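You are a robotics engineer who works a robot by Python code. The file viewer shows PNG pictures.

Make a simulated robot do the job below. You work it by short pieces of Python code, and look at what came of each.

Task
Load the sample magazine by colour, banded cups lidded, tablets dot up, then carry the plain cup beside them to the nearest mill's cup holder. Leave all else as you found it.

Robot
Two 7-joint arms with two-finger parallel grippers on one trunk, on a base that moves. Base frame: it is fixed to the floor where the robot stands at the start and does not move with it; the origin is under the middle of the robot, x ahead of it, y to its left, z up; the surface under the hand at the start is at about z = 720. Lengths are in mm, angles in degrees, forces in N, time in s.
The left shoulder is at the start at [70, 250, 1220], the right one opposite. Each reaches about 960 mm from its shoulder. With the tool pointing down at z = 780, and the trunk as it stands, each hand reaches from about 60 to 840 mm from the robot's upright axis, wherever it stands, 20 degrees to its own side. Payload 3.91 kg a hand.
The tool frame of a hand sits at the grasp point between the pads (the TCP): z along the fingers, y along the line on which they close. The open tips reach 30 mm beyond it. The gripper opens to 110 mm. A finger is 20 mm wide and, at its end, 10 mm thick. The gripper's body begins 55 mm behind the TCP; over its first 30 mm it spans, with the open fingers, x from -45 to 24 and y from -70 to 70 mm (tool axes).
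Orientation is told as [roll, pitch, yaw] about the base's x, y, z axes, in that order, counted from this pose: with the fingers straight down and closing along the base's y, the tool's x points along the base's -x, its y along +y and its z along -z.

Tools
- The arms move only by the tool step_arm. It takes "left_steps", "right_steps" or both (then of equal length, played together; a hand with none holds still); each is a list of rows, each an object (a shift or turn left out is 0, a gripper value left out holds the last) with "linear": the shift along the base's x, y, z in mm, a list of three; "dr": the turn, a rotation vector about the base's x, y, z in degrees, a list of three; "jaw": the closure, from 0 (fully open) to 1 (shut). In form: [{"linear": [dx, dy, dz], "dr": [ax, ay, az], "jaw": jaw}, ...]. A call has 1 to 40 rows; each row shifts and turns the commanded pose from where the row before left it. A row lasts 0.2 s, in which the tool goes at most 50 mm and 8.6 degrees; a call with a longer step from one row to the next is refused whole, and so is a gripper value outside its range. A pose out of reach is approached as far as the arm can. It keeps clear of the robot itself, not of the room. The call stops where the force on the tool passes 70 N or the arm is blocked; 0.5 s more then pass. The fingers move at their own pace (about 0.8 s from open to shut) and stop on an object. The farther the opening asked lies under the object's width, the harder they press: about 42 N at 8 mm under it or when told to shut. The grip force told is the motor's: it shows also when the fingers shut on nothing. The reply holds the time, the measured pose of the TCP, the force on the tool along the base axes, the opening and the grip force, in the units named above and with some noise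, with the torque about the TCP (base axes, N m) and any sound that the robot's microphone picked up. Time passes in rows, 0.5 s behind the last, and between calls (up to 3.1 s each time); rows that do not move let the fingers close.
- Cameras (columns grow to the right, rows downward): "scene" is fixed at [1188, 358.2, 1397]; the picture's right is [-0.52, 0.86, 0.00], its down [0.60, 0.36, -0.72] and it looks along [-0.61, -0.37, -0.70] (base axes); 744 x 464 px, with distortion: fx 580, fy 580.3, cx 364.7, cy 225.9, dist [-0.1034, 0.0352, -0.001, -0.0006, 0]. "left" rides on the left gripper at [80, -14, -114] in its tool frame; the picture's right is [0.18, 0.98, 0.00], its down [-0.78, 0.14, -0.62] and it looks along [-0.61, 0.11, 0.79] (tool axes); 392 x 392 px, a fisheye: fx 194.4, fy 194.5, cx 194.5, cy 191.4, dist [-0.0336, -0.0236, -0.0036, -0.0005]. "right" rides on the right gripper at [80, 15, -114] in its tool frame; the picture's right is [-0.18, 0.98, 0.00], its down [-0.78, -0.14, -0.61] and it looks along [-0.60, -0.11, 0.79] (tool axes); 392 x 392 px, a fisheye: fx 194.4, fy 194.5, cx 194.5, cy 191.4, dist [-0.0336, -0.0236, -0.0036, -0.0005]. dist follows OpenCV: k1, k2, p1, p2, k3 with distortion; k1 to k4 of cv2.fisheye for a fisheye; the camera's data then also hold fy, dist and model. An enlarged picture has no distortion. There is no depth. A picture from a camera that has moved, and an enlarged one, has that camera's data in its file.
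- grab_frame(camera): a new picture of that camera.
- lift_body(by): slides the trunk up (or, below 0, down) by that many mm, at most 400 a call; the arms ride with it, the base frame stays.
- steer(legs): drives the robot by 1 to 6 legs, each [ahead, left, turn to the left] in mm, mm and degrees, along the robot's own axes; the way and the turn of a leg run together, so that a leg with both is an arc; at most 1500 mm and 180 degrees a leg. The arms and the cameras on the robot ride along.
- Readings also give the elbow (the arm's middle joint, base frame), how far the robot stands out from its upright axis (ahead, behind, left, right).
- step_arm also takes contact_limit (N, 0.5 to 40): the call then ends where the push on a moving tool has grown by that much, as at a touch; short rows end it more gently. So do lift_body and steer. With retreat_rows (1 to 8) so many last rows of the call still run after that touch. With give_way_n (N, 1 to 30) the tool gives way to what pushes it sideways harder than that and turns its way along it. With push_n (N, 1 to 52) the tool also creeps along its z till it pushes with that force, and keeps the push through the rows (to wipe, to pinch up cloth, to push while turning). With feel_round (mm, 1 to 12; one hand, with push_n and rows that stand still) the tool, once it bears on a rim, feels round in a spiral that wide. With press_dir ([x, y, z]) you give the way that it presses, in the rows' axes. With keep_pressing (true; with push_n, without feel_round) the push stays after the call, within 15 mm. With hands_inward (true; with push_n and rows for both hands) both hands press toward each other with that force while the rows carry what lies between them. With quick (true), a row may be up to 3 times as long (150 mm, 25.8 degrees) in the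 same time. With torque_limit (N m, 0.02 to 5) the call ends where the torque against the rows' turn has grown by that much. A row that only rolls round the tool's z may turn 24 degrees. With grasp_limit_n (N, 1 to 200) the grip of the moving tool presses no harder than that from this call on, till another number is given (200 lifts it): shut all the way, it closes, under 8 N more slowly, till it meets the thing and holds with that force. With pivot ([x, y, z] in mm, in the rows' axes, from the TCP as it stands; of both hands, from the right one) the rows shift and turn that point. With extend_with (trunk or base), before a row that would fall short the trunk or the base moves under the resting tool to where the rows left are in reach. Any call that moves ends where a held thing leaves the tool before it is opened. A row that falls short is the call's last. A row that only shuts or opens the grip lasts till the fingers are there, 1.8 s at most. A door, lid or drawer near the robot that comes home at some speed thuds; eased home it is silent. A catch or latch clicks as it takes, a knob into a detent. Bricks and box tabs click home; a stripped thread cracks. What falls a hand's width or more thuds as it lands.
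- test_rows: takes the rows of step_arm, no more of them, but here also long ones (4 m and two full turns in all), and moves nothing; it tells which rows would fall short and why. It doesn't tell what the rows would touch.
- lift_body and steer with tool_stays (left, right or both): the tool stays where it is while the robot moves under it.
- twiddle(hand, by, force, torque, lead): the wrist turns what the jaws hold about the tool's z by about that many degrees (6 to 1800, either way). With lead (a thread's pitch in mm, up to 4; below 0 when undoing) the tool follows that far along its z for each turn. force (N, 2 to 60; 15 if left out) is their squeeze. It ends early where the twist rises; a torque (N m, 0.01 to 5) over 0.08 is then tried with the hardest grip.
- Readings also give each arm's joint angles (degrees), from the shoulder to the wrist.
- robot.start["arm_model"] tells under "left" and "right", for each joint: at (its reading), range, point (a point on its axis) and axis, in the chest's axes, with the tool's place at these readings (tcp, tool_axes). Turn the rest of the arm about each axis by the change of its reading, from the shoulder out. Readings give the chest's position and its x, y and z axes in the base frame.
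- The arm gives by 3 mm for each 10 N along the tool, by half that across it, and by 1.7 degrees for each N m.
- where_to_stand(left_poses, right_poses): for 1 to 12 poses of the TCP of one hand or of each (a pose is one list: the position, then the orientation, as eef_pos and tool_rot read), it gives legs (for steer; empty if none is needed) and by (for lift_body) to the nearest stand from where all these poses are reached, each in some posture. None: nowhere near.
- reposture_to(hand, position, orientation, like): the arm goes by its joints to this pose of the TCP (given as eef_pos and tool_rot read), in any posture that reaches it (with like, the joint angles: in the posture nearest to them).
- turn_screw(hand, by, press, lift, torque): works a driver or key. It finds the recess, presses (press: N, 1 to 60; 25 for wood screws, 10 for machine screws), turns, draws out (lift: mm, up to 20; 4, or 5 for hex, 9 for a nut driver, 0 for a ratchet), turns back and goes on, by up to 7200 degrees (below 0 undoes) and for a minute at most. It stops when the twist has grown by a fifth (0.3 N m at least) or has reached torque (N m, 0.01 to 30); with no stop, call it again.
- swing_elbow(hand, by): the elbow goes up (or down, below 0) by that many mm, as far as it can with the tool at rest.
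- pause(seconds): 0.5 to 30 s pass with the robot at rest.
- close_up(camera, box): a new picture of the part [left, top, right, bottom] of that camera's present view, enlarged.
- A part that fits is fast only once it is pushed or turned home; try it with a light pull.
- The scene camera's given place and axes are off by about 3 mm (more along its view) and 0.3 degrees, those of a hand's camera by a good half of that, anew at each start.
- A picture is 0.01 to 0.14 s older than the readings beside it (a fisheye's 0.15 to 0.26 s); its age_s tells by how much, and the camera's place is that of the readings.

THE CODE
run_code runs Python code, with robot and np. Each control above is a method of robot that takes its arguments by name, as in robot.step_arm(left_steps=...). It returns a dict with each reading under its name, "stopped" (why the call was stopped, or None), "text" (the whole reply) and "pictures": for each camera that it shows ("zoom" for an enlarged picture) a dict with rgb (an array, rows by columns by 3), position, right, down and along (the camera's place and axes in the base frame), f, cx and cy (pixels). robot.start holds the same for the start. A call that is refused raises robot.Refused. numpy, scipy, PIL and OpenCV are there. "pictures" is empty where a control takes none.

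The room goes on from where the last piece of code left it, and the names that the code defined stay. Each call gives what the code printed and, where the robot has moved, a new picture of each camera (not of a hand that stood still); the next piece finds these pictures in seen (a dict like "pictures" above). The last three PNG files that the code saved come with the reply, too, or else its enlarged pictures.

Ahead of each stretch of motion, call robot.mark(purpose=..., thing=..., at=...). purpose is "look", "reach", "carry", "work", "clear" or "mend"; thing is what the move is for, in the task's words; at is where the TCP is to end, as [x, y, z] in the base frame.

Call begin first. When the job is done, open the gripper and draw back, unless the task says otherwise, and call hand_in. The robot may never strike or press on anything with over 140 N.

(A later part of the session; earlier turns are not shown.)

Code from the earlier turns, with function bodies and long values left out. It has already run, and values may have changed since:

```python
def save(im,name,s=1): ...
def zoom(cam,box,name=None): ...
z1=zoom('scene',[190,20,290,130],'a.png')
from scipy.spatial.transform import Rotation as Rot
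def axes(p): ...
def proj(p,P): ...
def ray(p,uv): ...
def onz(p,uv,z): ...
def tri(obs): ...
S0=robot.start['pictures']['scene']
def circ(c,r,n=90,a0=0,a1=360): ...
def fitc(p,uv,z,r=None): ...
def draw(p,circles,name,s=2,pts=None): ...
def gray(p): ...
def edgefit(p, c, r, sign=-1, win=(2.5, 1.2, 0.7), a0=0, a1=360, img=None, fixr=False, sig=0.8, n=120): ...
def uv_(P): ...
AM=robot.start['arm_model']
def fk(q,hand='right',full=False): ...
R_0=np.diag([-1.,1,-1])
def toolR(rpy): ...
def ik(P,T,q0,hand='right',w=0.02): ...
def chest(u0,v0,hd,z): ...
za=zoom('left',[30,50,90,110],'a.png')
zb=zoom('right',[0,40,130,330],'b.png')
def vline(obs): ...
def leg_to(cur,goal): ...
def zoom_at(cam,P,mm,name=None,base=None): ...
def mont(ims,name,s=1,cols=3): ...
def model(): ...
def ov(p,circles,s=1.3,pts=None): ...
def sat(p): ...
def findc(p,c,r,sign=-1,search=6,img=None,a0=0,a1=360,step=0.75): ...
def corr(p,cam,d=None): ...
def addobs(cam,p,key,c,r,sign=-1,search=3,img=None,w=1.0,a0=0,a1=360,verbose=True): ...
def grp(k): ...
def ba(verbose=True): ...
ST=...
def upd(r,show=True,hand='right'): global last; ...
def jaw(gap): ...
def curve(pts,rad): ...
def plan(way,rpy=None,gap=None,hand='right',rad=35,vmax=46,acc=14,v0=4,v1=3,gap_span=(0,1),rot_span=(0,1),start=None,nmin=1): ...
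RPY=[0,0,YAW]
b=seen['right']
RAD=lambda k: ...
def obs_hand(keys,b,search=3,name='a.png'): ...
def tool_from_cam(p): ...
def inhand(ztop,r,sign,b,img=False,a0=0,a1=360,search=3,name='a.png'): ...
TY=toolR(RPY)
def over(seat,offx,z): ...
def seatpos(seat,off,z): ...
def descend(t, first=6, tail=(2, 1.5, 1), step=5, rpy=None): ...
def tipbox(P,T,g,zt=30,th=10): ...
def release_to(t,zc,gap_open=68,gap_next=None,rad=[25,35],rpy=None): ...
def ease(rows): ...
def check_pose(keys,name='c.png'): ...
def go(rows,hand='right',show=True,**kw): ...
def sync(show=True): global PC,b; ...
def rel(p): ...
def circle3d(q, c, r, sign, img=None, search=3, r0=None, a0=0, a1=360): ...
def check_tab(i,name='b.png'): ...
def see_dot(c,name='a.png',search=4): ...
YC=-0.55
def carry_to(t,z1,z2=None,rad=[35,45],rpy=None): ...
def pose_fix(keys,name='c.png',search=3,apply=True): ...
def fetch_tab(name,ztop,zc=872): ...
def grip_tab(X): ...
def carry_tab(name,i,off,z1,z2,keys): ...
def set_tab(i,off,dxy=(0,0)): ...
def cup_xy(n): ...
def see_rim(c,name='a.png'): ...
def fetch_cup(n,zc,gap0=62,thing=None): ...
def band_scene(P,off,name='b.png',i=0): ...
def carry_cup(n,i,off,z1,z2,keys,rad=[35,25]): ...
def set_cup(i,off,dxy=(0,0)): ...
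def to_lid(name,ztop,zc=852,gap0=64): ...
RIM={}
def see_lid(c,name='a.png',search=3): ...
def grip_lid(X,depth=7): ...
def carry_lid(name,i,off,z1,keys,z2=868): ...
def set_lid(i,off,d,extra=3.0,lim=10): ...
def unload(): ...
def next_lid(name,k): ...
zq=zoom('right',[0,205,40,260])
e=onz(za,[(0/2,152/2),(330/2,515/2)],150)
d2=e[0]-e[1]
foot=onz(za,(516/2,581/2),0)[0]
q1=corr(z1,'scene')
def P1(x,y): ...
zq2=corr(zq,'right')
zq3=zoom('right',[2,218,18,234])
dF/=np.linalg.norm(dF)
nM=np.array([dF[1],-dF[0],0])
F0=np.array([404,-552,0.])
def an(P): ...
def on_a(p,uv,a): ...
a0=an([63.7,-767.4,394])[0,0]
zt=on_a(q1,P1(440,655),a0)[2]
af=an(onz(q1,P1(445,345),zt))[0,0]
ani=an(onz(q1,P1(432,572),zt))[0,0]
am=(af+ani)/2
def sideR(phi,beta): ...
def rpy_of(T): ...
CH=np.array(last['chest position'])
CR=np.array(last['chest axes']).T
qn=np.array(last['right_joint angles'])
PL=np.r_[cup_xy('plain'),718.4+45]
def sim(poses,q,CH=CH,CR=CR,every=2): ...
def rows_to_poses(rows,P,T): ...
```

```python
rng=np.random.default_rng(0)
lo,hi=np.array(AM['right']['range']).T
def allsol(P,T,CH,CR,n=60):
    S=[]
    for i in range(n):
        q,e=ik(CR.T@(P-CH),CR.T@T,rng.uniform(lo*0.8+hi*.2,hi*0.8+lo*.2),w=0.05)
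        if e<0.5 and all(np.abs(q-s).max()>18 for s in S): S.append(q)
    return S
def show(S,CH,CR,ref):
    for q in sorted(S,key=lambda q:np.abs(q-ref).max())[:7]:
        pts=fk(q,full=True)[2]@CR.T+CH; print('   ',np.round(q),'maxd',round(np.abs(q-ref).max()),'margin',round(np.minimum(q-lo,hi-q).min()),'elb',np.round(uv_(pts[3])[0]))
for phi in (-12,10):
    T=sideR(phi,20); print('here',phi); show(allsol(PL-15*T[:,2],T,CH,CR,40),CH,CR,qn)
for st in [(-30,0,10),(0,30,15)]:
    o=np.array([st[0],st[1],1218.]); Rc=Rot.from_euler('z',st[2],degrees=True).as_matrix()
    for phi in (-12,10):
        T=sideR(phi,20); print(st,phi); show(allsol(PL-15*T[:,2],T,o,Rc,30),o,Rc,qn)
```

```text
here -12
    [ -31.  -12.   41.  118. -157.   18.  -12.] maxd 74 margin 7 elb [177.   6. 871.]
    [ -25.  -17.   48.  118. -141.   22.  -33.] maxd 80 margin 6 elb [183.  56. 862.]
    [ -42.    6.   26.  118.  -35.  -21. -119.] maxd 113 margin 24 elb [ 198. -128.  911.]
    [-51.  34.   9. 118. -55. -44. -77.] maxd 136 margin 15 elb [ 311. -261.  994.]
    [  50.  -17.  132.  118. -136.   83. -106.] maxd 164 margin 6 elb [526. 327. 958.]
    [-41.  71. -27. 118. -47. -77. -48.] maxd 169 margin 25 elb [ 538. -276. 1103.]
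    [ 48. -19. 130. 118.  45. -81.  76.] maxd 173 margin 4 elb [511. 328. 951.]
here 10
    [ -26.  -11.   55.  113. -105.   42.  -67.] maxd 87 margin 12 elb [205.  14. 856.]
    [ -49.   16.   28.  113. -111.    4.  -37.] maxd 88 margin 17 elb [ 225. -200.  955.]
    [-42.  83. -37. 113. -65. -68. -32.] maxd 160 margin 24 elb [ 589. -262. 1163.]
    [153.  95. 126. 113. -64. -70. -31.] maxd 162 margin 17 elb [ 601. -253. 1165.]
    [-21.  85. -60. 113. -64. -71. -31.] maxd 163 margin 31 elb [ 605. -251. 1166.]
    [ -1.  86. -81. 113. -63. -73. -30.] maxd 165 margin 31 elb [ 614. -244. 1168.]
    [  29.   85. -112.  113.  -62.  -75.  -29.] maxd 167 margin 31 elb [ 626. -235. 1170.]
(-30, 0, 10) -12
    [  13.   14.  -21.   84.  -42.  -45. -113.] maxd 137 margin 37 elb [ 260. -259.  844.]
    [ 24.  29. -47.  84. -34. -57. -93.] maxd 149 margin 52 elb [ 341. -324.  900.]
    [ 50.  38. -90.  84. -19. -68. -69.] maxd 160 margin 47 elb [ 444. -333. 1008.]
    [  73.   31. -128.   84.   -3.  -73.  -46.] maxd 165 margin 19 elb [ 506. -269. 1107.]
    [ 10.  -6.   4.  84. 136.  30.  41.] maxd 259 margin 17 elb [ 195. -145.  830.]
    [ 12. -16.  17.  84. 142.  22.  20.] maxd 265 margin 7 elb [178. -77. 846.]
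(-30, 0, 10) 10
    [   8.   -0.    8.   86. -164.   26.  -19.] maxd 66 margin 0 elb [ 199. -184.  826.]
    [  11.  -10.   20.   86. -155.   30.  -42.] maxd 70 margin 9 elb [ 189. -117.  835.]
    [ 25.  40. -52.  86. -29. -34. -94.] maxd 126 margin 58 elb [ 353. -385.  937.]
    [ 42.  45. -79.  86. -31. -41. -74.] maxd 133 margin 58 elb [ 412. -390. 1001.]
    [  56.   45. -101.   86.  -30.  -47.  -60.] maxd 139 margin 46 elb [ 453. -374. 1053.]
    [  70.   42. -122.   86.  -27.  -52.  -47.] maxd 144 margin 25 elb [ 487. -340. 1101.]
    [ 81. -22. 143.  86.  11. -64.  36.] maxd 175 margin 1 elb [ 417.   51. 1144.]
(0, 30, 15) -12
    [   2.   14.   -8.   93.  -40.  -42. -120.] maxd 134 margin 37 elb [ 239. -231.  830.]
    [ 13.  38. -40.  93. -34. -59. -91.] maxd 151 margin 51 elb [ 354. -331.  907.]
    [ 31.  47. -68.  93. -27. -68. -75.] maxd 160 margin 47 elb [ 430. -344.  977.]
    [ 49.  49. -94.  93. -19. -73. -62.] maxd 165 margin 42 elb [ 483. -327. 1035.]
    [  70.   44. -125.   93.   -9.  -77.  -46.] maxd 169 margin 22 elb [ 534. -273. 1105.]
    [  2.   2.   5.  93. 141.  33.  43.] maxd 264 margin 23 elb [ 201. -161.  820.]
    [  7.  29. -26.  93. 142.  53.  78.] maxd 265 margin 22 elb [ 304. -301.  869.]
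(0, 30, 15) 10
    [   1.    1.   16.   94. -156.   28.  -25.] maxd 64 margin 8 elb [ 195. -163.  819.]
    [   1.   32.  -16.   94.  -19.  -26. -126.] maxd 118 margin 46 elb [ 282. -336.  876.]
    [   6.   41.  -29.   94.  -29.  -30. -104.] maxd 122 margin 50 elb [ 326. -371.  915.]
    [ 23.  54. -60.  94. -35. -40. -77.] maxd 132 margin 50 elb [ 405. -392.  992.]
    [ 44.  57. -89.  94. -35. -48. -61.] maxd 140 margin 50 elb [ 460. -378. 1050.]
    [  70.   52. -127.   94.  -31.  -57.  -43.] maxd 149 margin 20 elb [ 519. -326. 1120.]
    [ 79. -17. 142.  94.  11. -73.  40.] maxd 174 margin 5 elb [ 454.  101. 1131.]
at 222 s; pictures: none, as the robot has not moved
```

```python
def hand_pts(P,T,g=40):
    L=[[x,y,z] for x in (-10,10) for y in (-g-15,g+15) for z in (30,-20)]+[[x,y,z] for x in (-45,28) for y in (-100,0,100) for z in (-55,-130)]+[[x,y,z] for x in (60,105) for y in (-10,40) for z in (-90,-140)]
    return P+np.array(L)@T.T
def jpath(qa,qb,n=12):
    for f in np.linspace(0,1,n+1):
        q=qa+(qb-qa)*f; P,T,pts,_=fk(q,full=True); P=CR@P+CH; T=CR@T; pts=pts@CR.T+CH; H=hand_pts(P,T)
        print('%.2f'%f,np.round(P),'z-axis',T[:,2],'lowest',np.round(H[H[:,2].argmin()]),'elb',np.round(uv_(pts[3])[0]),'wrist',np.round(uv_(pts[5])[0]))
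BETA=18; PHI=6
TG=sideR(PHI,BETA); G=PL-15*TG[:,2]; pre=G-75*TG[:,2]+[0,0,35]
P=ST['right']['P']
qa,e=ik(CR.T@(np.array([740,20,880.])-CH),CR.T@TY,qn,w=0.3); print(qa,e)
for ref in ([5,80,-70,120,-64,-75,-31],[-10,80,-50,120,-64,-75,-31]):
    qb,e=ik(CR.T@(pre-CH),CR.T@TG,np.array(ref,float),w=0.3); print(pre,qb,e); jpath(qa,qb)
print(rpy_of(TG))
```

```text
[  12.97   67.14  -26.82  124.05 -115.36   92.52  -60.46] 0.4002824452454735
[ 631.39 -183.28  826.21] [ -8.57  90.42 -83.72 124.95 -64.79 -87.69 -31.47] 0.4550017436337938
0.00 [740.  20. 880.] z-axis [ 0. -0. -1.] lowest [777.  62. 850.] elb [ 635. -187. 1062.] wrist [ 720.  174. 1070.]
0.08 [716.  51. 852.] z-axis [-0.05  0.19 -0.98] lowest [676.  16. 817.] elb [ 632. -195. 1072.] wrist [ 707.  166. 1039.]
0.17 [692.  76. 833.] z-axis [-0.09  0.36 -0.93] lowest [647.  51. 796.] elb [ 629. -204. 1081.] wrist [ 692.  154. 1009.]
0.25 [669.  95. 821.] z-axis [-0.11  0.52 -0.84] lowest [620.  82. 784.] elb [ 626. -211. 1091.] wrist [676. 139. 982.]
0.33 [653. 107. 815.] z-axis [-0.09  0.66 -0.75] lowest [600. 106. 780.] elb [ 623. -218. 1102.] wrist [658. 121. 956.]
0.42 [644. 109. 811.] z-axis [-0.01  0.76 -0.65] lowest [589. 122. 781.] elb [ 621. -224. 1113.] wrist [639. 100. 934.]
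0.50 [641. 101. 808.] z-axis [ 0.11  0.82 -0.56] lowest [698. 113. 782.] elb [ 619. -230. 1124.] wrist [619.  75. 914.]
0.58 [644.  81. 805.] z-axis [ 0.26  0.83 -0.49] lowest [701.  83. 777.] elb [ 617. -235. 1136.] wrist [598.  49. 899.]
0.67 [649.  48. 801.] z-axis [ 0.43  0.78 -0.45] lowest [705.  39. 772.] elb [ 616. -239. 1149.] wrist [575.  20. 887.]
0.75 [654.   3. 798.] z-axis [ 0.6   0.67 -0.43] lowest [ 671. -114.  767.] elb [ 614. -243. 1161.] wrist [553. -10. 880.]
0.83 [654. -53. 799.] z-axis [ 0.76  0.51 -0.41] lowest [ 644. -171.  768.] elb [ 614. -245. 1174.] wrist [530. -41. 877.]
0.92 [ 647. -116.  807.] z-axis [ 0.87  0.31 -0.37] lowest [ 612. -231.  779.] elb [ 613. -247. 1187.] wrist [507. -72. 879.]
1.00 [ 632. -183.  826.] z-axis [ 0.95  0.1  -0.31] lowest [ 576. -290.  800.] elb [ 613. -248. 1201.] wrist [ 484. -104.  885.]
[ 631.39 -183.28  826.21] [-26.02  90.42 -66.34 124.94 -64.72 -87.82 -31.43] 0.5339288513216278
0.00 [740.  20. 880.] z-axis [ 0. -0. -1.] lowest [777.  62. 850.] elb [ 635. -187. 1062.] wrist [ 720.  174. 1070.]
0.08 [716.  48. 852.] z-axis [-0.05  0.19 -0.98] lowest [676.  14. 817.] elb [ 629. -198. 1071.] wrist [ 707.  163. 1038.]
0.17 [692.  71. 832.] z-axis [-0.09  0.37 -0.93] lowest [646.  47. 795.] elb [ 624. -208. 1080.] wrist [ 693.  149. 1008.]
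0.25 [670.  89. 820.] z-axis [-0.1   0.53 -0.84] lowest [620.  77. 783.] elb [ 619. -217. 1090.] wrist [677. 132. 980.]
0.33 [654.  99. 813.] z-axis [-0.07  0.66 -0.74] lowest [601. 100. 779.] elb [ 615. -225. 1101.] wrist [659. 113. 955.]
0.42 [646. 101. 810.] z-axis [ 0.01  0.76 -0.65] lowest [592. 116. 780.] elb [ 612. -232. 1113.] wrist [639.  91. 933.]
0.50 [644.  92. 807.] z-axis [ 0.13  0.82 -0.56] lowest [701. 102. 781.] elb [ 610. -238. 1125.] wrist [618.  67. 914.]
0.58 [646.  72. 804.] z-axis [ 0.28  0.82 -0.5 ] lowest [703.  72. 776.] elb [ 608. -242. 1137.] wrist [597.  41. 899.]
0.67 [651.  39. 801.] z-axis [ 0.45  0.77 -0.46] lowest [706.  28. 771.] elb [ 608. -246. 1150.] wrist [574.  14. 887.]
0.75 [654.  -5. 798.] z-axis [ 0.62  0.65 -0.43] lowest [ 669. -123.  768.] elb [ 608. -248. 1163.] wrist [551. -15. 880.]
0.83 [653. -59. 799.] z-axis [ 0.77  0.5  -0.41] lowest [ 642. -177.  769.] elb [ 609. -249. 1175.] wrist [529. -44. 877.]
0.92 [ 646. -120.  808.] z-axis [ 0.88  0.3  -0.37] lowest [ 611. -234.  779.] elb [ 611. -249. 1188.] wrist [506. -74. 879.]
1.00 [ 632. -183.  826.] z-axis [ 0.95  0.1  -0.31] lowest [ 576. -289.  800.] elb [ 614. -248. 1200.] wrist [ 484. -104.  885.]
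[   0.   72. -174.]
at 222 s; pictures: none, as the robot has not moved
```

```python
P=ST['right']['P']
for S,zpre in (([740,-200,920],60),([760,-260,920],60)):
    S=np.array(S,float)
    rows=plan([[P[0],P[1],880],S],RPY,rad=35)
    qs=sim(rows_to_poses(rows,P,toolR(ST['right']['rpy'])),qn,every=50); qa=qs[-1]
    pre=G-75*TG[:,2]+[0,0,zpre]
    qb,e=ik(CR.T@(pre-CH),CR.T@TG,np.r_[qa[:4],-64,-85,-31],w=0.3); print(pre,qb,e); jpath(qa,qb,10)
```

```text
0 [754.  50. 835.] [  16.   59.  -32.  118. -122.   93.  -62.] 0.1 elb [ 634. -154. 1017.] wrist [ 726.  205. 1025.]
9 [ 740. -200.  920.] [ 12. 114. -52. 119. -84.  46. -89.] 0.2 elb [ 582. -237. 1366.] wrist [ 765.  -42. 1110.]
[ 631.39 -183.28  851.21] [-14.29  94.12 -78.64 128.59 -64.54 -88.57 -31.06] 0.5921242953074793
0.00 [ 740. -200.  920.] z-axis [ 0. -0. -1.] lowest [ 777. -158.  890.] elb [ 582. -237. 1366.] wrist [ 765.  -42. 1110.]
0.10 [ 734. -169.  889.] z-axis [ 0.07  0.16 -0.98] lowest [ 694. -200.  851.] elb [ 592. -236. 1353.] wrist [ 747.  -46. 1076.]
0.20 [ 727. -142.  866.] z-axis [ 0.15  0.31 -0.94] lowest [ 685. -159.  822.] elb [ 600. -235. 1340.] wrist [ 726.  -50. 1045.]
0.30 [ 721. -120.  850.] z-axis [ 0.24  0.42 -0.87] lowest [ 678. -123.  803.] elb [ 607. -235. 1326.] wrist [ 702.  -56. 1016.]
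0.40 [ 714. -106.  839.] z-axis [ 0.35  0.5  -0.79] lowest [674. -94. 792.] elb [ 613. -235. 1312.] wrist [676. -62. 990.]
0.50 [ 707. -100.  834.] z-axis [ 0.46  0.53 -0.71] lowest [671. -73. 788.] elb [ 617. -236. 1298.] wrist [647. -69. 968.]
0.60 [ 699. -103.  831.] z-axis [ 0.59  0.52 -0.62] lowest [671. -63. 790.] elb [ 620. -237. 1283.] wrist [617. -76. 949.]
0.70 [ 688. -114.  832.] z-axis [ 0.7   0.47 -0.54] lowest [671. -65. 796.] elb [ 622. -238. 1268.] wrist [585. -83. 934.]
0.80 [ 674. -132.  835.] z-axis [ 0.81  0.37 -0.46] lowest [669. -76. 805.] elb [ 622. -240. 1254.] wrist [552. -90. 922.]
0.90 [ 656. -156.  841.] z-axis [ 0.89  0.25 -0.38] lowest [562. -82. 814.] elb [ 621. -242. 1240.] wrist [518. -97. 914.]
1.00 [ 632. -183.  851.] z-axis [ 0.95  0.1  -0.31] lowest [ 577. -290.  826.] elb [ 619. -244. 1226.] wrist [ 484. -104.  910.]
0 [754.  50. 836.] [  16.   59.  -32.  118. -122.   93.  -62.] 0.1 elb [ 634. -154. 1017.] wrist [ 726.  205. 1026.]
10 [ 760. -260.  920.] [  14.  115.  -57.  110.  -76.   45. -103.] 0.2 elb [ 574. -241. 1368.] wrist [ 797.  -96. 1110.]
[ 631.39 -183.28  851.21] [-10.41  94.07 -82.36 128.56 -64.68 -88.29 -31.17] 0.601958110171567
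0.00 [ 760. -260.  920.] z-axis [ 0. -0. -1.] lowest [ 797. -218.  890.] elb [ 574. -241. 1368.] wrist [ 797.  -96. 1110.]
0.10 [ 758. -230.  886.] z-axis [ 0.1   0.12 -0.99] lowest [ 719. -262.  848.] elb [ 584. -240. 1355.] wrist [ 776.  -95. 1074.]
0.20 [ 753. -203.  859.] z-axis [ 0.2   0.24 -0.95] lowest [ 713. -223.  815.] elb [ 593. -239. 1342.] wrist [ 752.  -94. 1040.]
0.30 [ 745. -179.  840.] z-axis [ 0.3   0.33 -0.89] lowest [ 706. -185.  791.] elb [ 601. -239. 1328.] wrist [ 724.  -94. 1010.]
0.40 [ 736. -161.  828.] z-axis [ 0.4   0.4  -0.82] lowest [ 699. -153.  777.] elb [ 607. -239. 1314.] wrist [694. -95. 984.]
0.50 [ 725. -148.  821.] z-axis [ 0.51  0.44 -0.74] lowest [ 692. -126.  771.] elb [ 612. -239. 1299.] wrist [661. -96. 961.]
0.60 [ 712. -143.  819.] z-axis [ 0.62  0.44 -0.65] lowest [ 687. -108.  773.] elb [ 616. -240. 1285.] wrist [627. -97. 943.]
0.70 [ 696. -144.  822.] z-axis [ 0.73  0.4  -0.56] lowest [681. -99. 781.] elb [ 618. -241. 1270.] wrist [592. -99. 928.]
0.80 [ 678. -152.  828.] z-axis [ 0.82  0.33 -0.47] lowest [674. -99. 794.] elb [ 619. -242. 1255.] wrist [ 556. -101.  918.]
0.90 [ 657. -166.  838.] z-axis [ 0.89  0.23 -0.39] lowest [564. -92. 807.] elb [ 619. -244. 1240.] wrist [ 520. -102.  912.]
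1.00 [ 632. -183.  851.] z-axis [ 0.95  0.1  -0.31] lowest [ 577. -290.  825.] elb [ 617. -246. 1226.] wrist [ 484. -104.  910.]
at 222 s; pictures: none, as the robot has not moved
```

```python
def clearance(qa,qb):
    obst=[(RIM[i][:2],806) for i in range(6)]+[(PL[:2],791)]; m=1e9
    for f in np.linspace(0,1,41):
        P_,T_=fk(qa+(qb-qa)*f); H=hand_pts(CR@P_+CH,CR@T_)
        for xy,zt in obst:
            dr=np.maximum(0,np.linalg.norm(H[:,:2]-xy,axis=1)-30); dz=np.maximum(0,H[:,2]-zt); m=min(m,np.hypot(dr,dz).min())
    return m
for S,zpre in (([745,-100,960],105),([745,-140,960],105),([730,-120,980],110)):
    S=np.array(S,float)
    rows=plan([[P[0],P[1],880],S],RPY,rad=35)
    qs=sim(rows_to_poses(rows,P,toolR(ST['right']['rpy'])),qn,every=50); qa=qs[-1]
    pre=G-65*TG[:,2]+[0,0,zpre]
    qb,e=ik(CR.T@(pre-CH),CR.T@TG,np.r_[qa[:4],-64,-85,-31],w=0.3); print(pre,qb,e,'clear',clearance(qa,qb)); jpath(qa,qb,5)
```

```text
0 [754.  50. 835.] [  16.   59.  -32.  118. -122.   93.  -62.] 0.1 elb [ 634. -154. 1017.] wrist [ 726.  205. 1025.]
7 [ 745. -100.  960.] [ 12. 105. -35. 126. -90.  64. -73.] 0.2 elb [ 604. -242. 1313.] wrist [ 749.   57. 1150.]
[ 640.85 -182.29  893.12] [-20.04 101.14 -73.02 133.97 -62.78 -89.57 -29.21] 0.7410278163748826 clear 39.54330694329822
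0.00 [ 745. -100.  960.] z-axis [-0. -0. -1.] lowest [782. -58. 930.] elb [ 604. -242. 1313.] wrist [ 749.   57. 1150.]
0.20 [717. -42. 903.] z-axis [ 0.04  0.38 -0.92] lowest [671. -58. 862.] elb [ 612. -237. 1305.] wrist [ 718.   36. 1078.]
0.40 [698. -14. 877.] z-axis [ 0.2   0.62 -0.75] lowest [651.   1. 837.] elb [ 620. -234. 1296.] wrist [ 673.    8. 1020.]
0.60 [690. -30. 868.] z-axis [ 0.48  0.65 -0.58] lowest [656.  13. 836.] elb [ 625. -231. 1288.] wrist [618. -27. 979.]
0.80 [678. -92. 870.] z-axis [ 0.77  0.45 -0.45] lowest [669. -34. 847.] elb [ 629. -230. 1279.] wrist [557. -64. 956.]
1.00 [ 641. -182.  893.] z-axis [ 0.95  0.1  -0.31] lowest [565. -89. 867.] elb [ 631. -229. 1271.] wrist [ 493. -100.  952.]
0 [754.  50. 835.] [  16.   59.  -32.  118. -122.   93.  -62.] 0.1 elb [ 634. -154. 1017.] wrist [ 726.  205. 1025.]
8 [ 745. -140.  960.] [ 15. 111. -42. 124. -86.  57. -80.] 0.2 elb [ 585. -242. 1349.] wrist [ 758.   18. 1150.]
[ 640.85 -182.29  893.12] [-15.48 100.94 -77.04 133.98 -63.11 -88.7  -29.62] 0.6777095648083107 clear 56.92856027962589
0.00 [ 745. -140.  960.] z-axis [-0. -0. -1.] lowest [782. -98. 930.] elb [ 585. -242. 1349.] wrist [ 758.   18. 1150.]
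0.20 [725. -83. 903.] z-axis [ 0.09  0.35 -0.93] lowest [681. -99. 861.] elb [ 599. -237. 1335.] wrist [ 724.    2. 1081.]
0.40 [709. -52. 877.] z-axis [ 0.27  0.57 -0.78] lowest [665. -38. 833.] elb [ 611. -234. 1320.] wrist [ 677.  -20. 1024.]
0.60 [698. -61. 868.] z-axis [ 0.53  0.6  -0.6 ] lowest [667. -19. 832.] elb [ 619. -232. 1304.] wrist [620. -46. 983.]
0.80 [ 680. -109.  872.] z-axis [ 0.79  0.42 -0.45] lowest [672. -52. 846.] elb [ 624. -232. 1287.] wrist [558. -74. 959.]
1.00 [ 641. -182.  893.] z-axis [ 0.95  0.1  -0.31] lowest [565. -90. 867.] elb [ 627. -233. 1271.] wrist [ 493. -101.  952.]
0 [754.  50. 835.] [  16.   59.  -32.  118. -122.   93.  -62.] 0.1 elb [ 634. -154. 1017.] wrist [ 726.  205. 1025.]
8 [ 730. -120.  980.] [ 17. 112. -41. 128. -86.  60. -76.] 0.2 elb [ 579. -245. 1353.] wrist [ 739.   35. 1170.]
[ 640.85 -182.29  898.12] [-14.72 101.72 -77.83 134.64 -63.12 -88.68 -29.48] 0.7191324569527217 clear 57.491238728344946
0.00 [ 730. -120.  980.] z-axis [-0. -0. -1.] lowest [767. -78. 950.] elb [ 579. -245. 1353.] wrist [ 739.   35. 1170.]
0.20 [712. -63. 922.] z-axis [ 0.07  0.36 -0.93] lowest [667. -79. 880.] elb [ 595. -239. 1340.] wrist [ 712.   17. 1098.]
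0.40 [700. -34. 893.] z-axis [ 0.24  0.59 -0.77] lowest [655. -19. 851.] elb [ 607. -235. 1325.] wrist [ 670.   -8. 1039.]
0.60 [694. -47. 881.] z-axis [ 0.51  0.62 -0.59] lowest [661.  -5. 847.] elb [ 617. -232. 1309.] wrist [617. -37. 994.]
0.80 [ 679. -101.  881.] z-axis [ 0.78  0.43 -0.45] lowest [671. -44. 855.] elb [ 623. -231. 1293.] wrist [557. -69. 966.]
1.00 [ 641. -182.  898.] z-axis [ 0.95  0.1  -0.31] lowest [565. -90. 872.] elb [ 626. -232. 1277.] wrist [ 493. -100.  957.]
at 222 s; pictures: none, as the robot has not moved
```

```python
unload(); P=ST['right']['P']
robot.mark(purpose='reach',thing='plain cup',at=[float(x) for x in G])
rows=[{'jaw':jaw(70)}]+plan([[P[0],P[1],885],[745,-140,965]],RPY,rad=35,gap=84,gap_span=(0.4,1))
go(rows); sync()
qa=np.array(last['right_joint angles']); CH=np.array(last['chest position']); CR=np.array(last['chest axes']).T
pre=G-65*TG[:,2]+[0,0,110]
qb,e=ik(CR.T@(pre-CH),CR.T@TG,np.r_[qa[:4],-64,-85,-31],w=0.3); print(pre,qb,e,'clear',clearance(qa,qb)); jpath(qa,qb,5)
zm=zoom('scene',[165,185,490,464]); save(zm['rgb'],'a.png',2)
```

```text
t 224.8 P [ 745.8 -142.2  966.9] rpy [  0.3  -0.2 -52.2] F [0.5, -0.3, -0.4] gap 83.6 grip 0.1 q [ 12. 114. -41. 124. -84.  54. -81.] elb [ 583. -234. 1372.] stopped None
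  >> ["right joints allow a turn about the tool's z of: [290.0, -90.0]"]
  est [ 745.46 -141.82  966.04] [  0.12  -0.06 -52.07] | cam [ 0.11 -1.43  0.18] read [ 0.34 -0.38  0.86] pred [-0.46  1.82 -1.04]
[ 640.85 -182.29  898.12] [-17.55 101.78 -75.17 134.59 -62.79 -89.15 -29.32] 0.6837807955583936 clear 65.60021023785879
0.00 [ 743. -144.  969.] z-axis [ 0.01  0.   -1.  ] lowest [ 693. -170.  939.] elb [ 581. -235. 1372.] wrist [ 755.   13. 1159.]
0.20 [726. -89. 912.] z-axis [ 0.11  0.34 -0.93] lowest [ 682. -105.  869.] elb [ 598. -231. 1355.] wrist [ 722.   -4. 1090.]
0.40 [711. -60. 884.] z-axis [ 0.29  0.55 -0.78] lowest [668. -46. 840.] elb [ 611. -228. 1336.] wrist [ 676.  -25. 1033.]
0.60 [700. -68. 875.] z-axis [ 0.54  0.58 -0.61] lowest [669. -27. 838.] elb [ 621. -227. 1316.] wrist [620. -50. 991.]
0.80 [ 681. -113.  878.] z-axis [ 0.79  0.41 -0.46] lowest [673. -56. 851.] elb [ 627. -228. 1296.] wrist [558. -76. 965.]
1.00 [ 642. -182.  898.] z-axis [ 0.95  0.1  -0.31] lowest [565. -90. 872.] elb [ 629. -231. 1276.] wrist [ 494. -101.  957.]
at 225 s; pictures: scene, right, a.png
```

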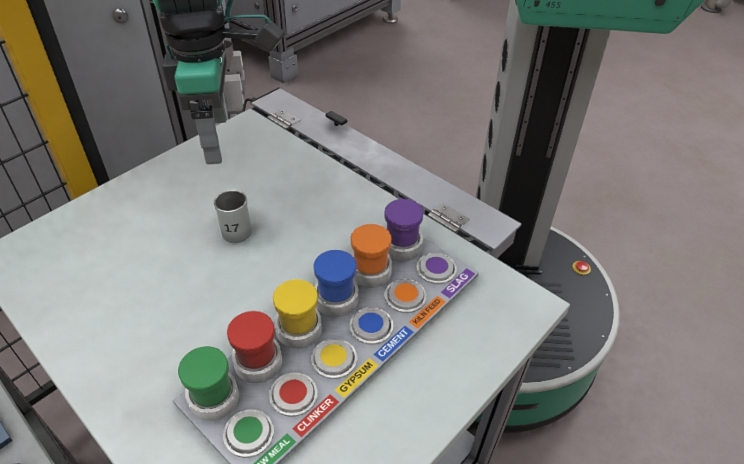

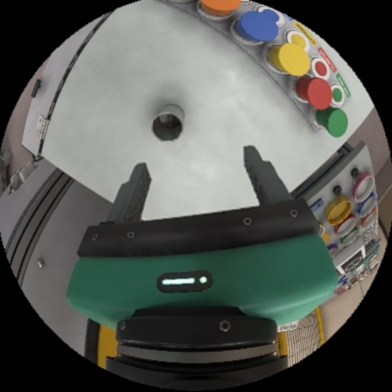

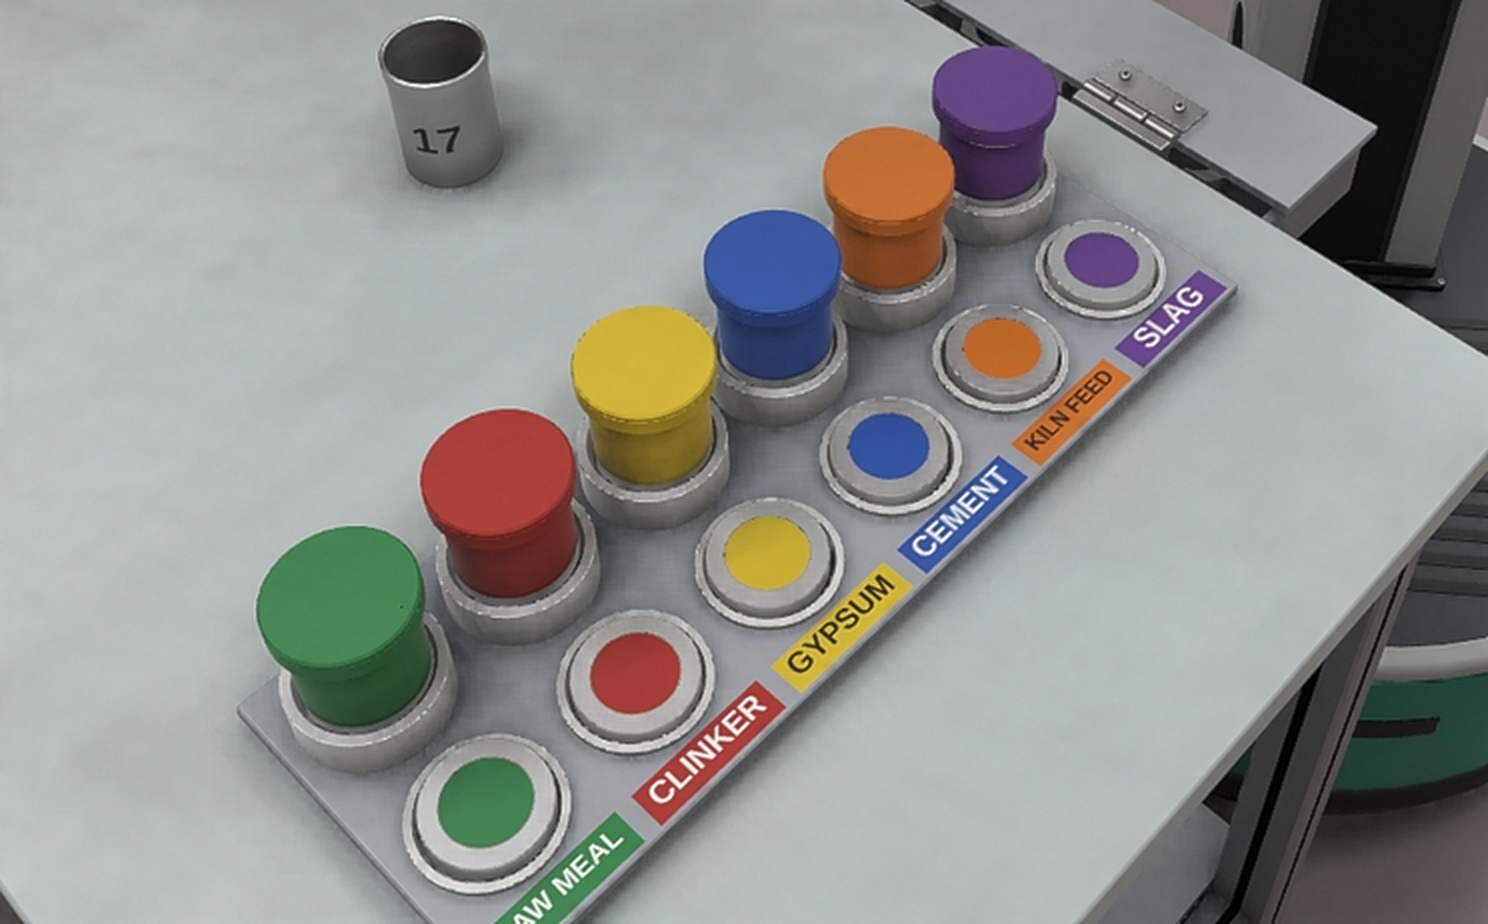

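```python
ims=[]
for i in range(6):
    c=np.r_[RIM[i][:2],804.3]; zz=zoom_at('scene',c-[0,0,8],45,base=S0); q=corr(zz,'scene')
    az=np.degrees(np.arctan2(*(c-q['position'])[[1,0]]))
    a=zz['rgb'].astype(float); col=a[tuple(proj(q,c)[0].astype(int)[::-1])]; ch=a/(a.sum(2,keepdims=True)+1); img=255-600*np.linalg.norm(ch-col/col.sum(),axis=2)
    cc,rr,e,n=edgefit(q,c,29,-1,win=(2.5,1),img=img,a0=az-90,a1=az+90,fixr=True)
    print(i,'lid off rim',(cc-c)[:2],e,n); ims.append(ov(q,[(cc,29),(cc-[0,0,9.9],29)],0.7))
mont(ims,'a.png')
z=zoom_at('right',[*PL[:2],760],50,base=b); save(z['rgb'],'b.png',1.5)
cc,rr,e,n=findc(rel(z),np.r_[PL[:2],790.3],23.7,+1,3); print(cc,rr,e,n,PL)
zq4=zoom('right',[0,150,20,190]); save(zq4['rgb'],'c.png',2.5)
```

```text
0 lid off rim [ 0.24 -0.25] 0.07 120
1 lid off rim [-0.03 -0.45] 0.05 120
2 lid off rim [-0.58  1.02] 0.08 120
3 lid off rim [-0.31 -0.37] 0.07 120
4 lid off rim [ 0.11 -0.05] 0.09 120
5 lid off rim [-0.4 -0.2] 0.11 120
[ 715.01 -177.47  790.3 ] 23.98 0.14 120 [ 716.52 -174.33  763.4 ]
at 225 s; pictures: a.png, b.png, c.png
```

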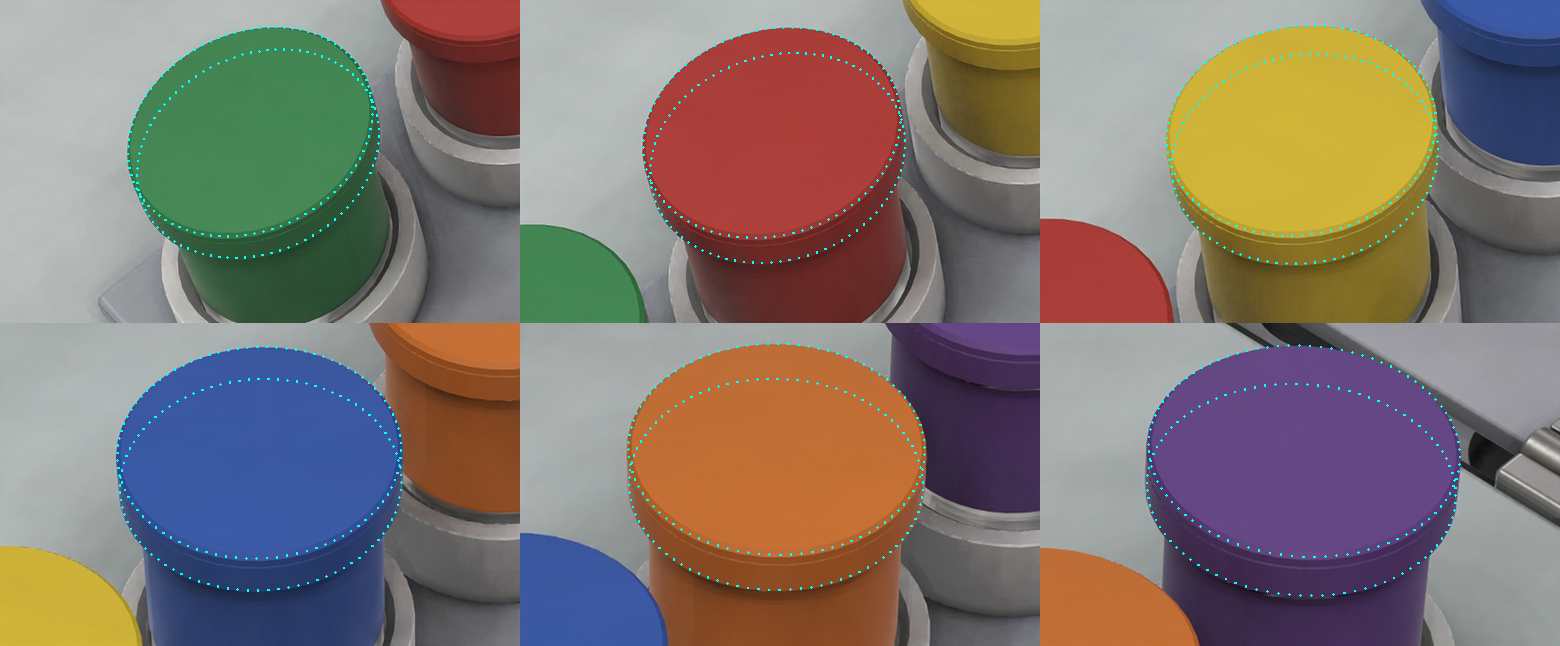

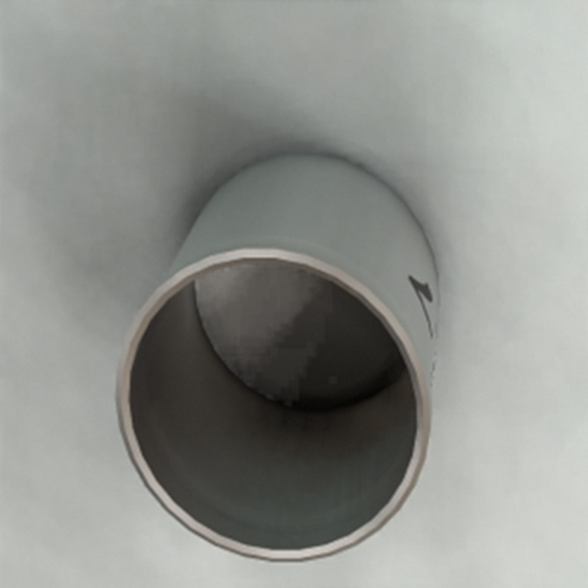

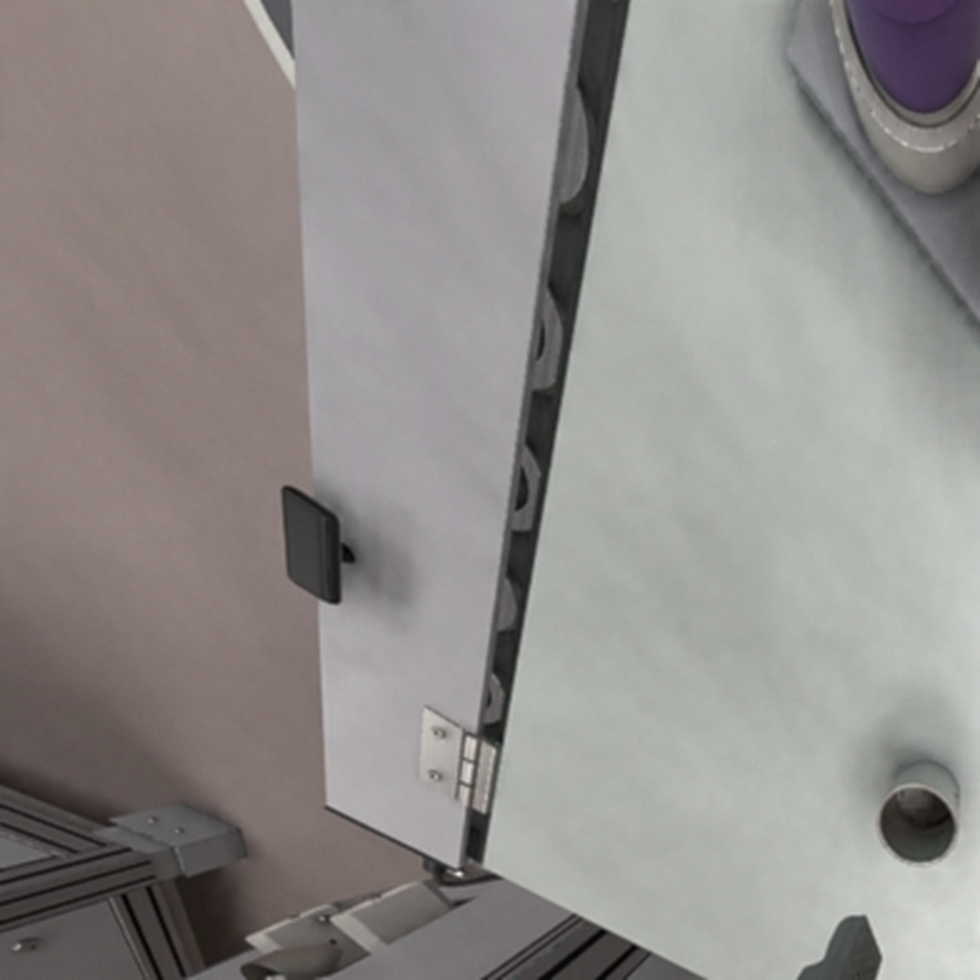

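```python
zq5=zoom('right',[0,150,12,186]); 
H0=F0+dF*499+nM*20+[0,0,450]; print(proj(b,H0))
u,v=proj(b,H0)[0]
zq5=zoom('right',[int(max(0,u-9)),int(v-9),int(u+9),int(v+9)]); save(zq5['rgb'],'c.png',2.5); print(zq5['f'],zq5['cx'],zq5['cy'])
```

```text
[[ 21.56 174.39]]
1069.4 1696.8 351.7
at 225 s; pictures: c.png
```

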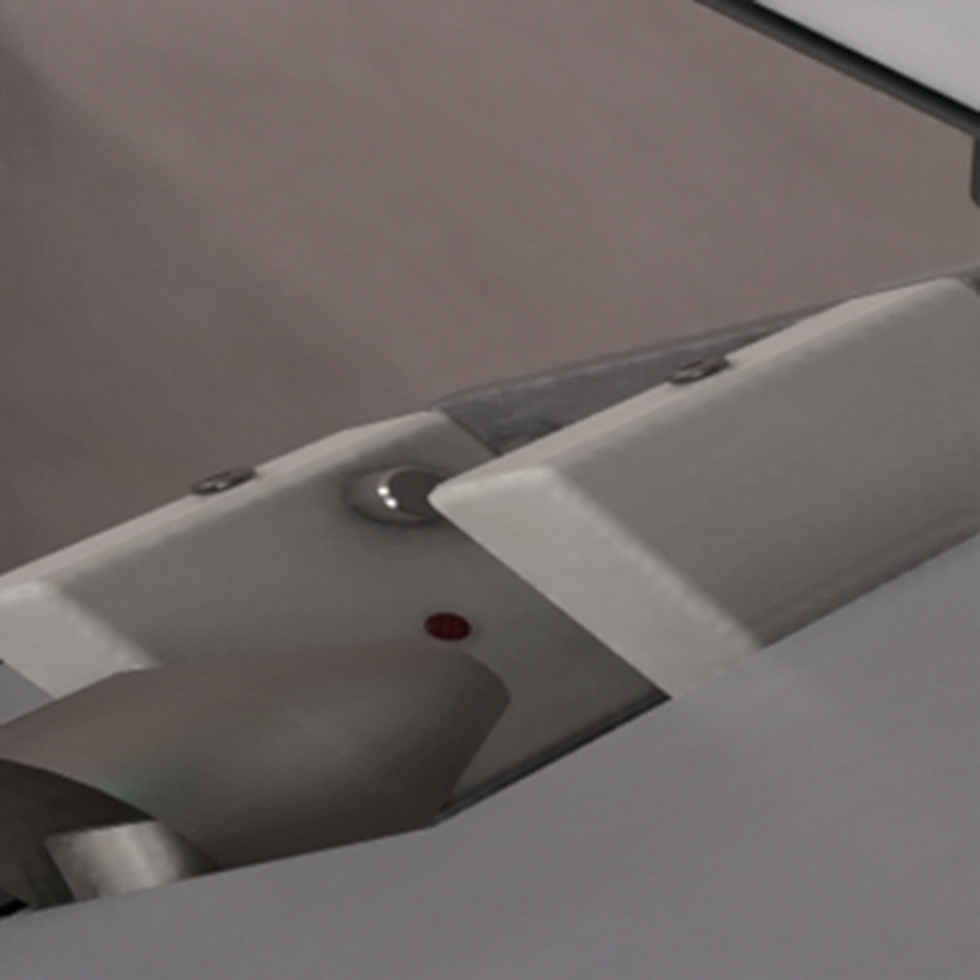

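```python
q5=rel(zq5)
for n_,(u1,u5) in dict(red=((288,520),(447,627)),stud=((421,572),(412,493)),far_screw=((473,492),(223,480)),near_screw=((470,797),(700,370)),near_top_in=((428,573),(432,497)),near_top_out=((432,652),(555,468)),far_top_in=((438,343),(42,582)),far_bot_in=((480,650),(432,410)),near_bot_out=((478,1020),(958,280))).items():
    X,e=tri([(q1,P1(*u1)),(q5,np.array(u5)/2.5)]); print(n_,an(X)[0],np.round(e,1))
robot.mark(purpose='reach',thing='plain cup',at=[float(x) for x in G])
r=upd(robot.reposture_to(hand='right',position=[float(x) for x in pre],orientation=[float(x) for x in rpy_of(TG)],like=[float(x) for x in qb])); ST['right']['pred']=None
```

```text
red [585.66   1.13 440.26] [3.5 4.4]
stud [556.6   36.59 437.25] [2.4 2.7]
far_screw [646.39  45.48 411.8 ] [3.2 3.8]
near_screw [472.26  47.24 418.28] [2.7 3. ]
near_top_in [463.01  46.91 489.24] [3.4 4. ]
near_top_out [419.14  48.45 492.18] [4.1 4.8]
far_top_in [526.97  53.69 519.55] [4.1 6.8]
far_bot_in [691.98  36.27 336.23] [2.6 2.8]
near_bot_out [489.87  38.69 339.09] [1.5 1.7]
t 228.5 P [ 641.1 -182.1  897.4] rpy [   0.    72.  -173.6] F [1.1, -0.1, -0.4] gap 83.6 grip 0.0 q [-16. 102. -78. 134. -64. -90. -29.] elb [ 630. -229. 1277.] stopped None
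at 228 s; pictures: scene, right
```

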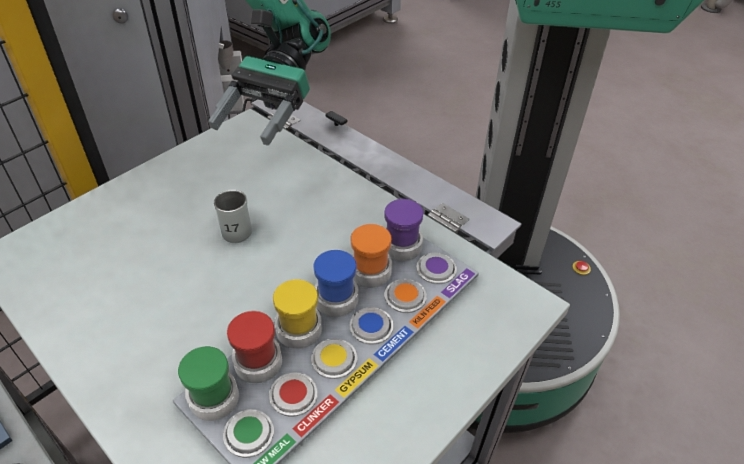

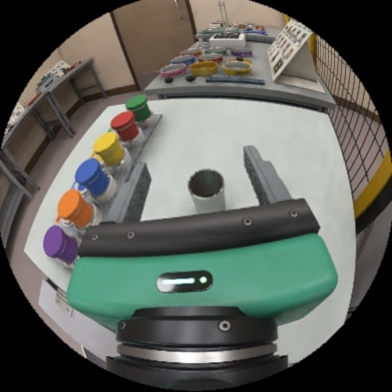

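```python
def sync(show=True):
    global b,PC
    b=robot.grab_frame(camera='right')['pictures']['right']; P,rpy=tool_from_cam(b); PC=(P,rpy); s=ST['right']
    Ps=[P,np.array(last['right_eef_pos'])]; Rs=[rpy,np.array(last['right_tool_rot'])]
    if s.get('pred') is not None and np.linalg.norm(s['pred'][0]-np.mean(Ps,0))<4: Ps.append(s['pred'][0]); Rs+= [s['pred'][1]]*2
    s['P']=np.mean(Ps,0); s['rpy']=rpy_of(Rot.from_matrix(np.array([toolR(x) for x in Rs])).mean().as_matrix())
    if show: print('  est',s['P'],'z axis',toolR(s['rpy'])[:,2]*100,'y axis',toolR(s['rpy'])[:,1]*100,'| cam',Ps[0]-s['P'],'read',Ps[1]-s['P'],'pred',Ps[2]-s['P'] if len(Ps)>2 else None)
    return b
sync()
z=zoom_at('right',[*PL[:2],790],40,base=b); cc,rr,e,n=findc(rel(z),np.r_[PL[:2],790.3],23.7,+1,3); print(cc,rr,e,n,PL)
Gt=G-YC*TG[:,1]
rows=ease(plan([Gt-45*TG[:,2]+[0,0,4],Gt],TG,rad=35,acc=9,vmax=36)); print(len(rows),robot.test_rows(right_steps=rows)['text'])
go(rows+[{'jaw':1.0}],grasp_limit_n=38); sync(); print(Gt)
zoom_at('scene',[*PL[:2],760],70,'b.png',base=S0)
z=zoom_at('right',[*PL[:2],790],42,base=b); cc,rr,e,n=findc(rel(z),np.r_[PL[:2],790.3],23.7,+1,3); ov(rel(z),[(cc,rr)],1.5).save('a.png')
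Tn=toolR(ST['right']['rpy']); OFFP=Tn.T@(np.r_[cc[:2],718.4]-ST['right']['P']); UPP=Tn.T@[0,0,1]; print(cc,rr,e,n,'cup foot in tool',OFFP,'up in tool',UPP)
```

```text
est [ 640.89 -183.07  897.14] z axis [ 94.55  10.45 -30.84] y axis [ 11.01 -99.39   0.07] | cam [-0.21 -0.97 -0.26] read [0.21 0.97 0.26] pred None
[ 718.65 -175.56  790.3 ] 24.23 0.18 120 [ 716.52 -174.33  763.4 ]
10 every row is in reach
t 231.5 P [ 701.8 -175.5  769.6] rpy [   0.4   71.9 -173.8] F [0.9, -0.3, -0.1] gap 50.6 grip 42.2 q [-10.  84. -71. 114. -60. -77. -32.] elb [ 608. -245. 1155.] stopped None
  >> ["right joints allow a turn about the tool's z of: [200.0, -140.0]"]
  est [ 702.08 -175.6   769.1 ] z axis [ 94.59   9.74 -30.96] y axis [ 10.28 -99.47   0.14] | cam [-0.04  0.68  0.56] read [-0.28  0.1   0.5 ] pred [ 0.31 -0.78 -1.06]
[ 702.39 -176.37  768.04]
[ 717.16 -173.51  790.3 ] 23.58 0.1 120 cup foot in tool [-43.49  -0.6   30.17] up in tool [ 0.95  0.   -0.31]
at 232 s; pictures: scene, right, b.png, a.png
```

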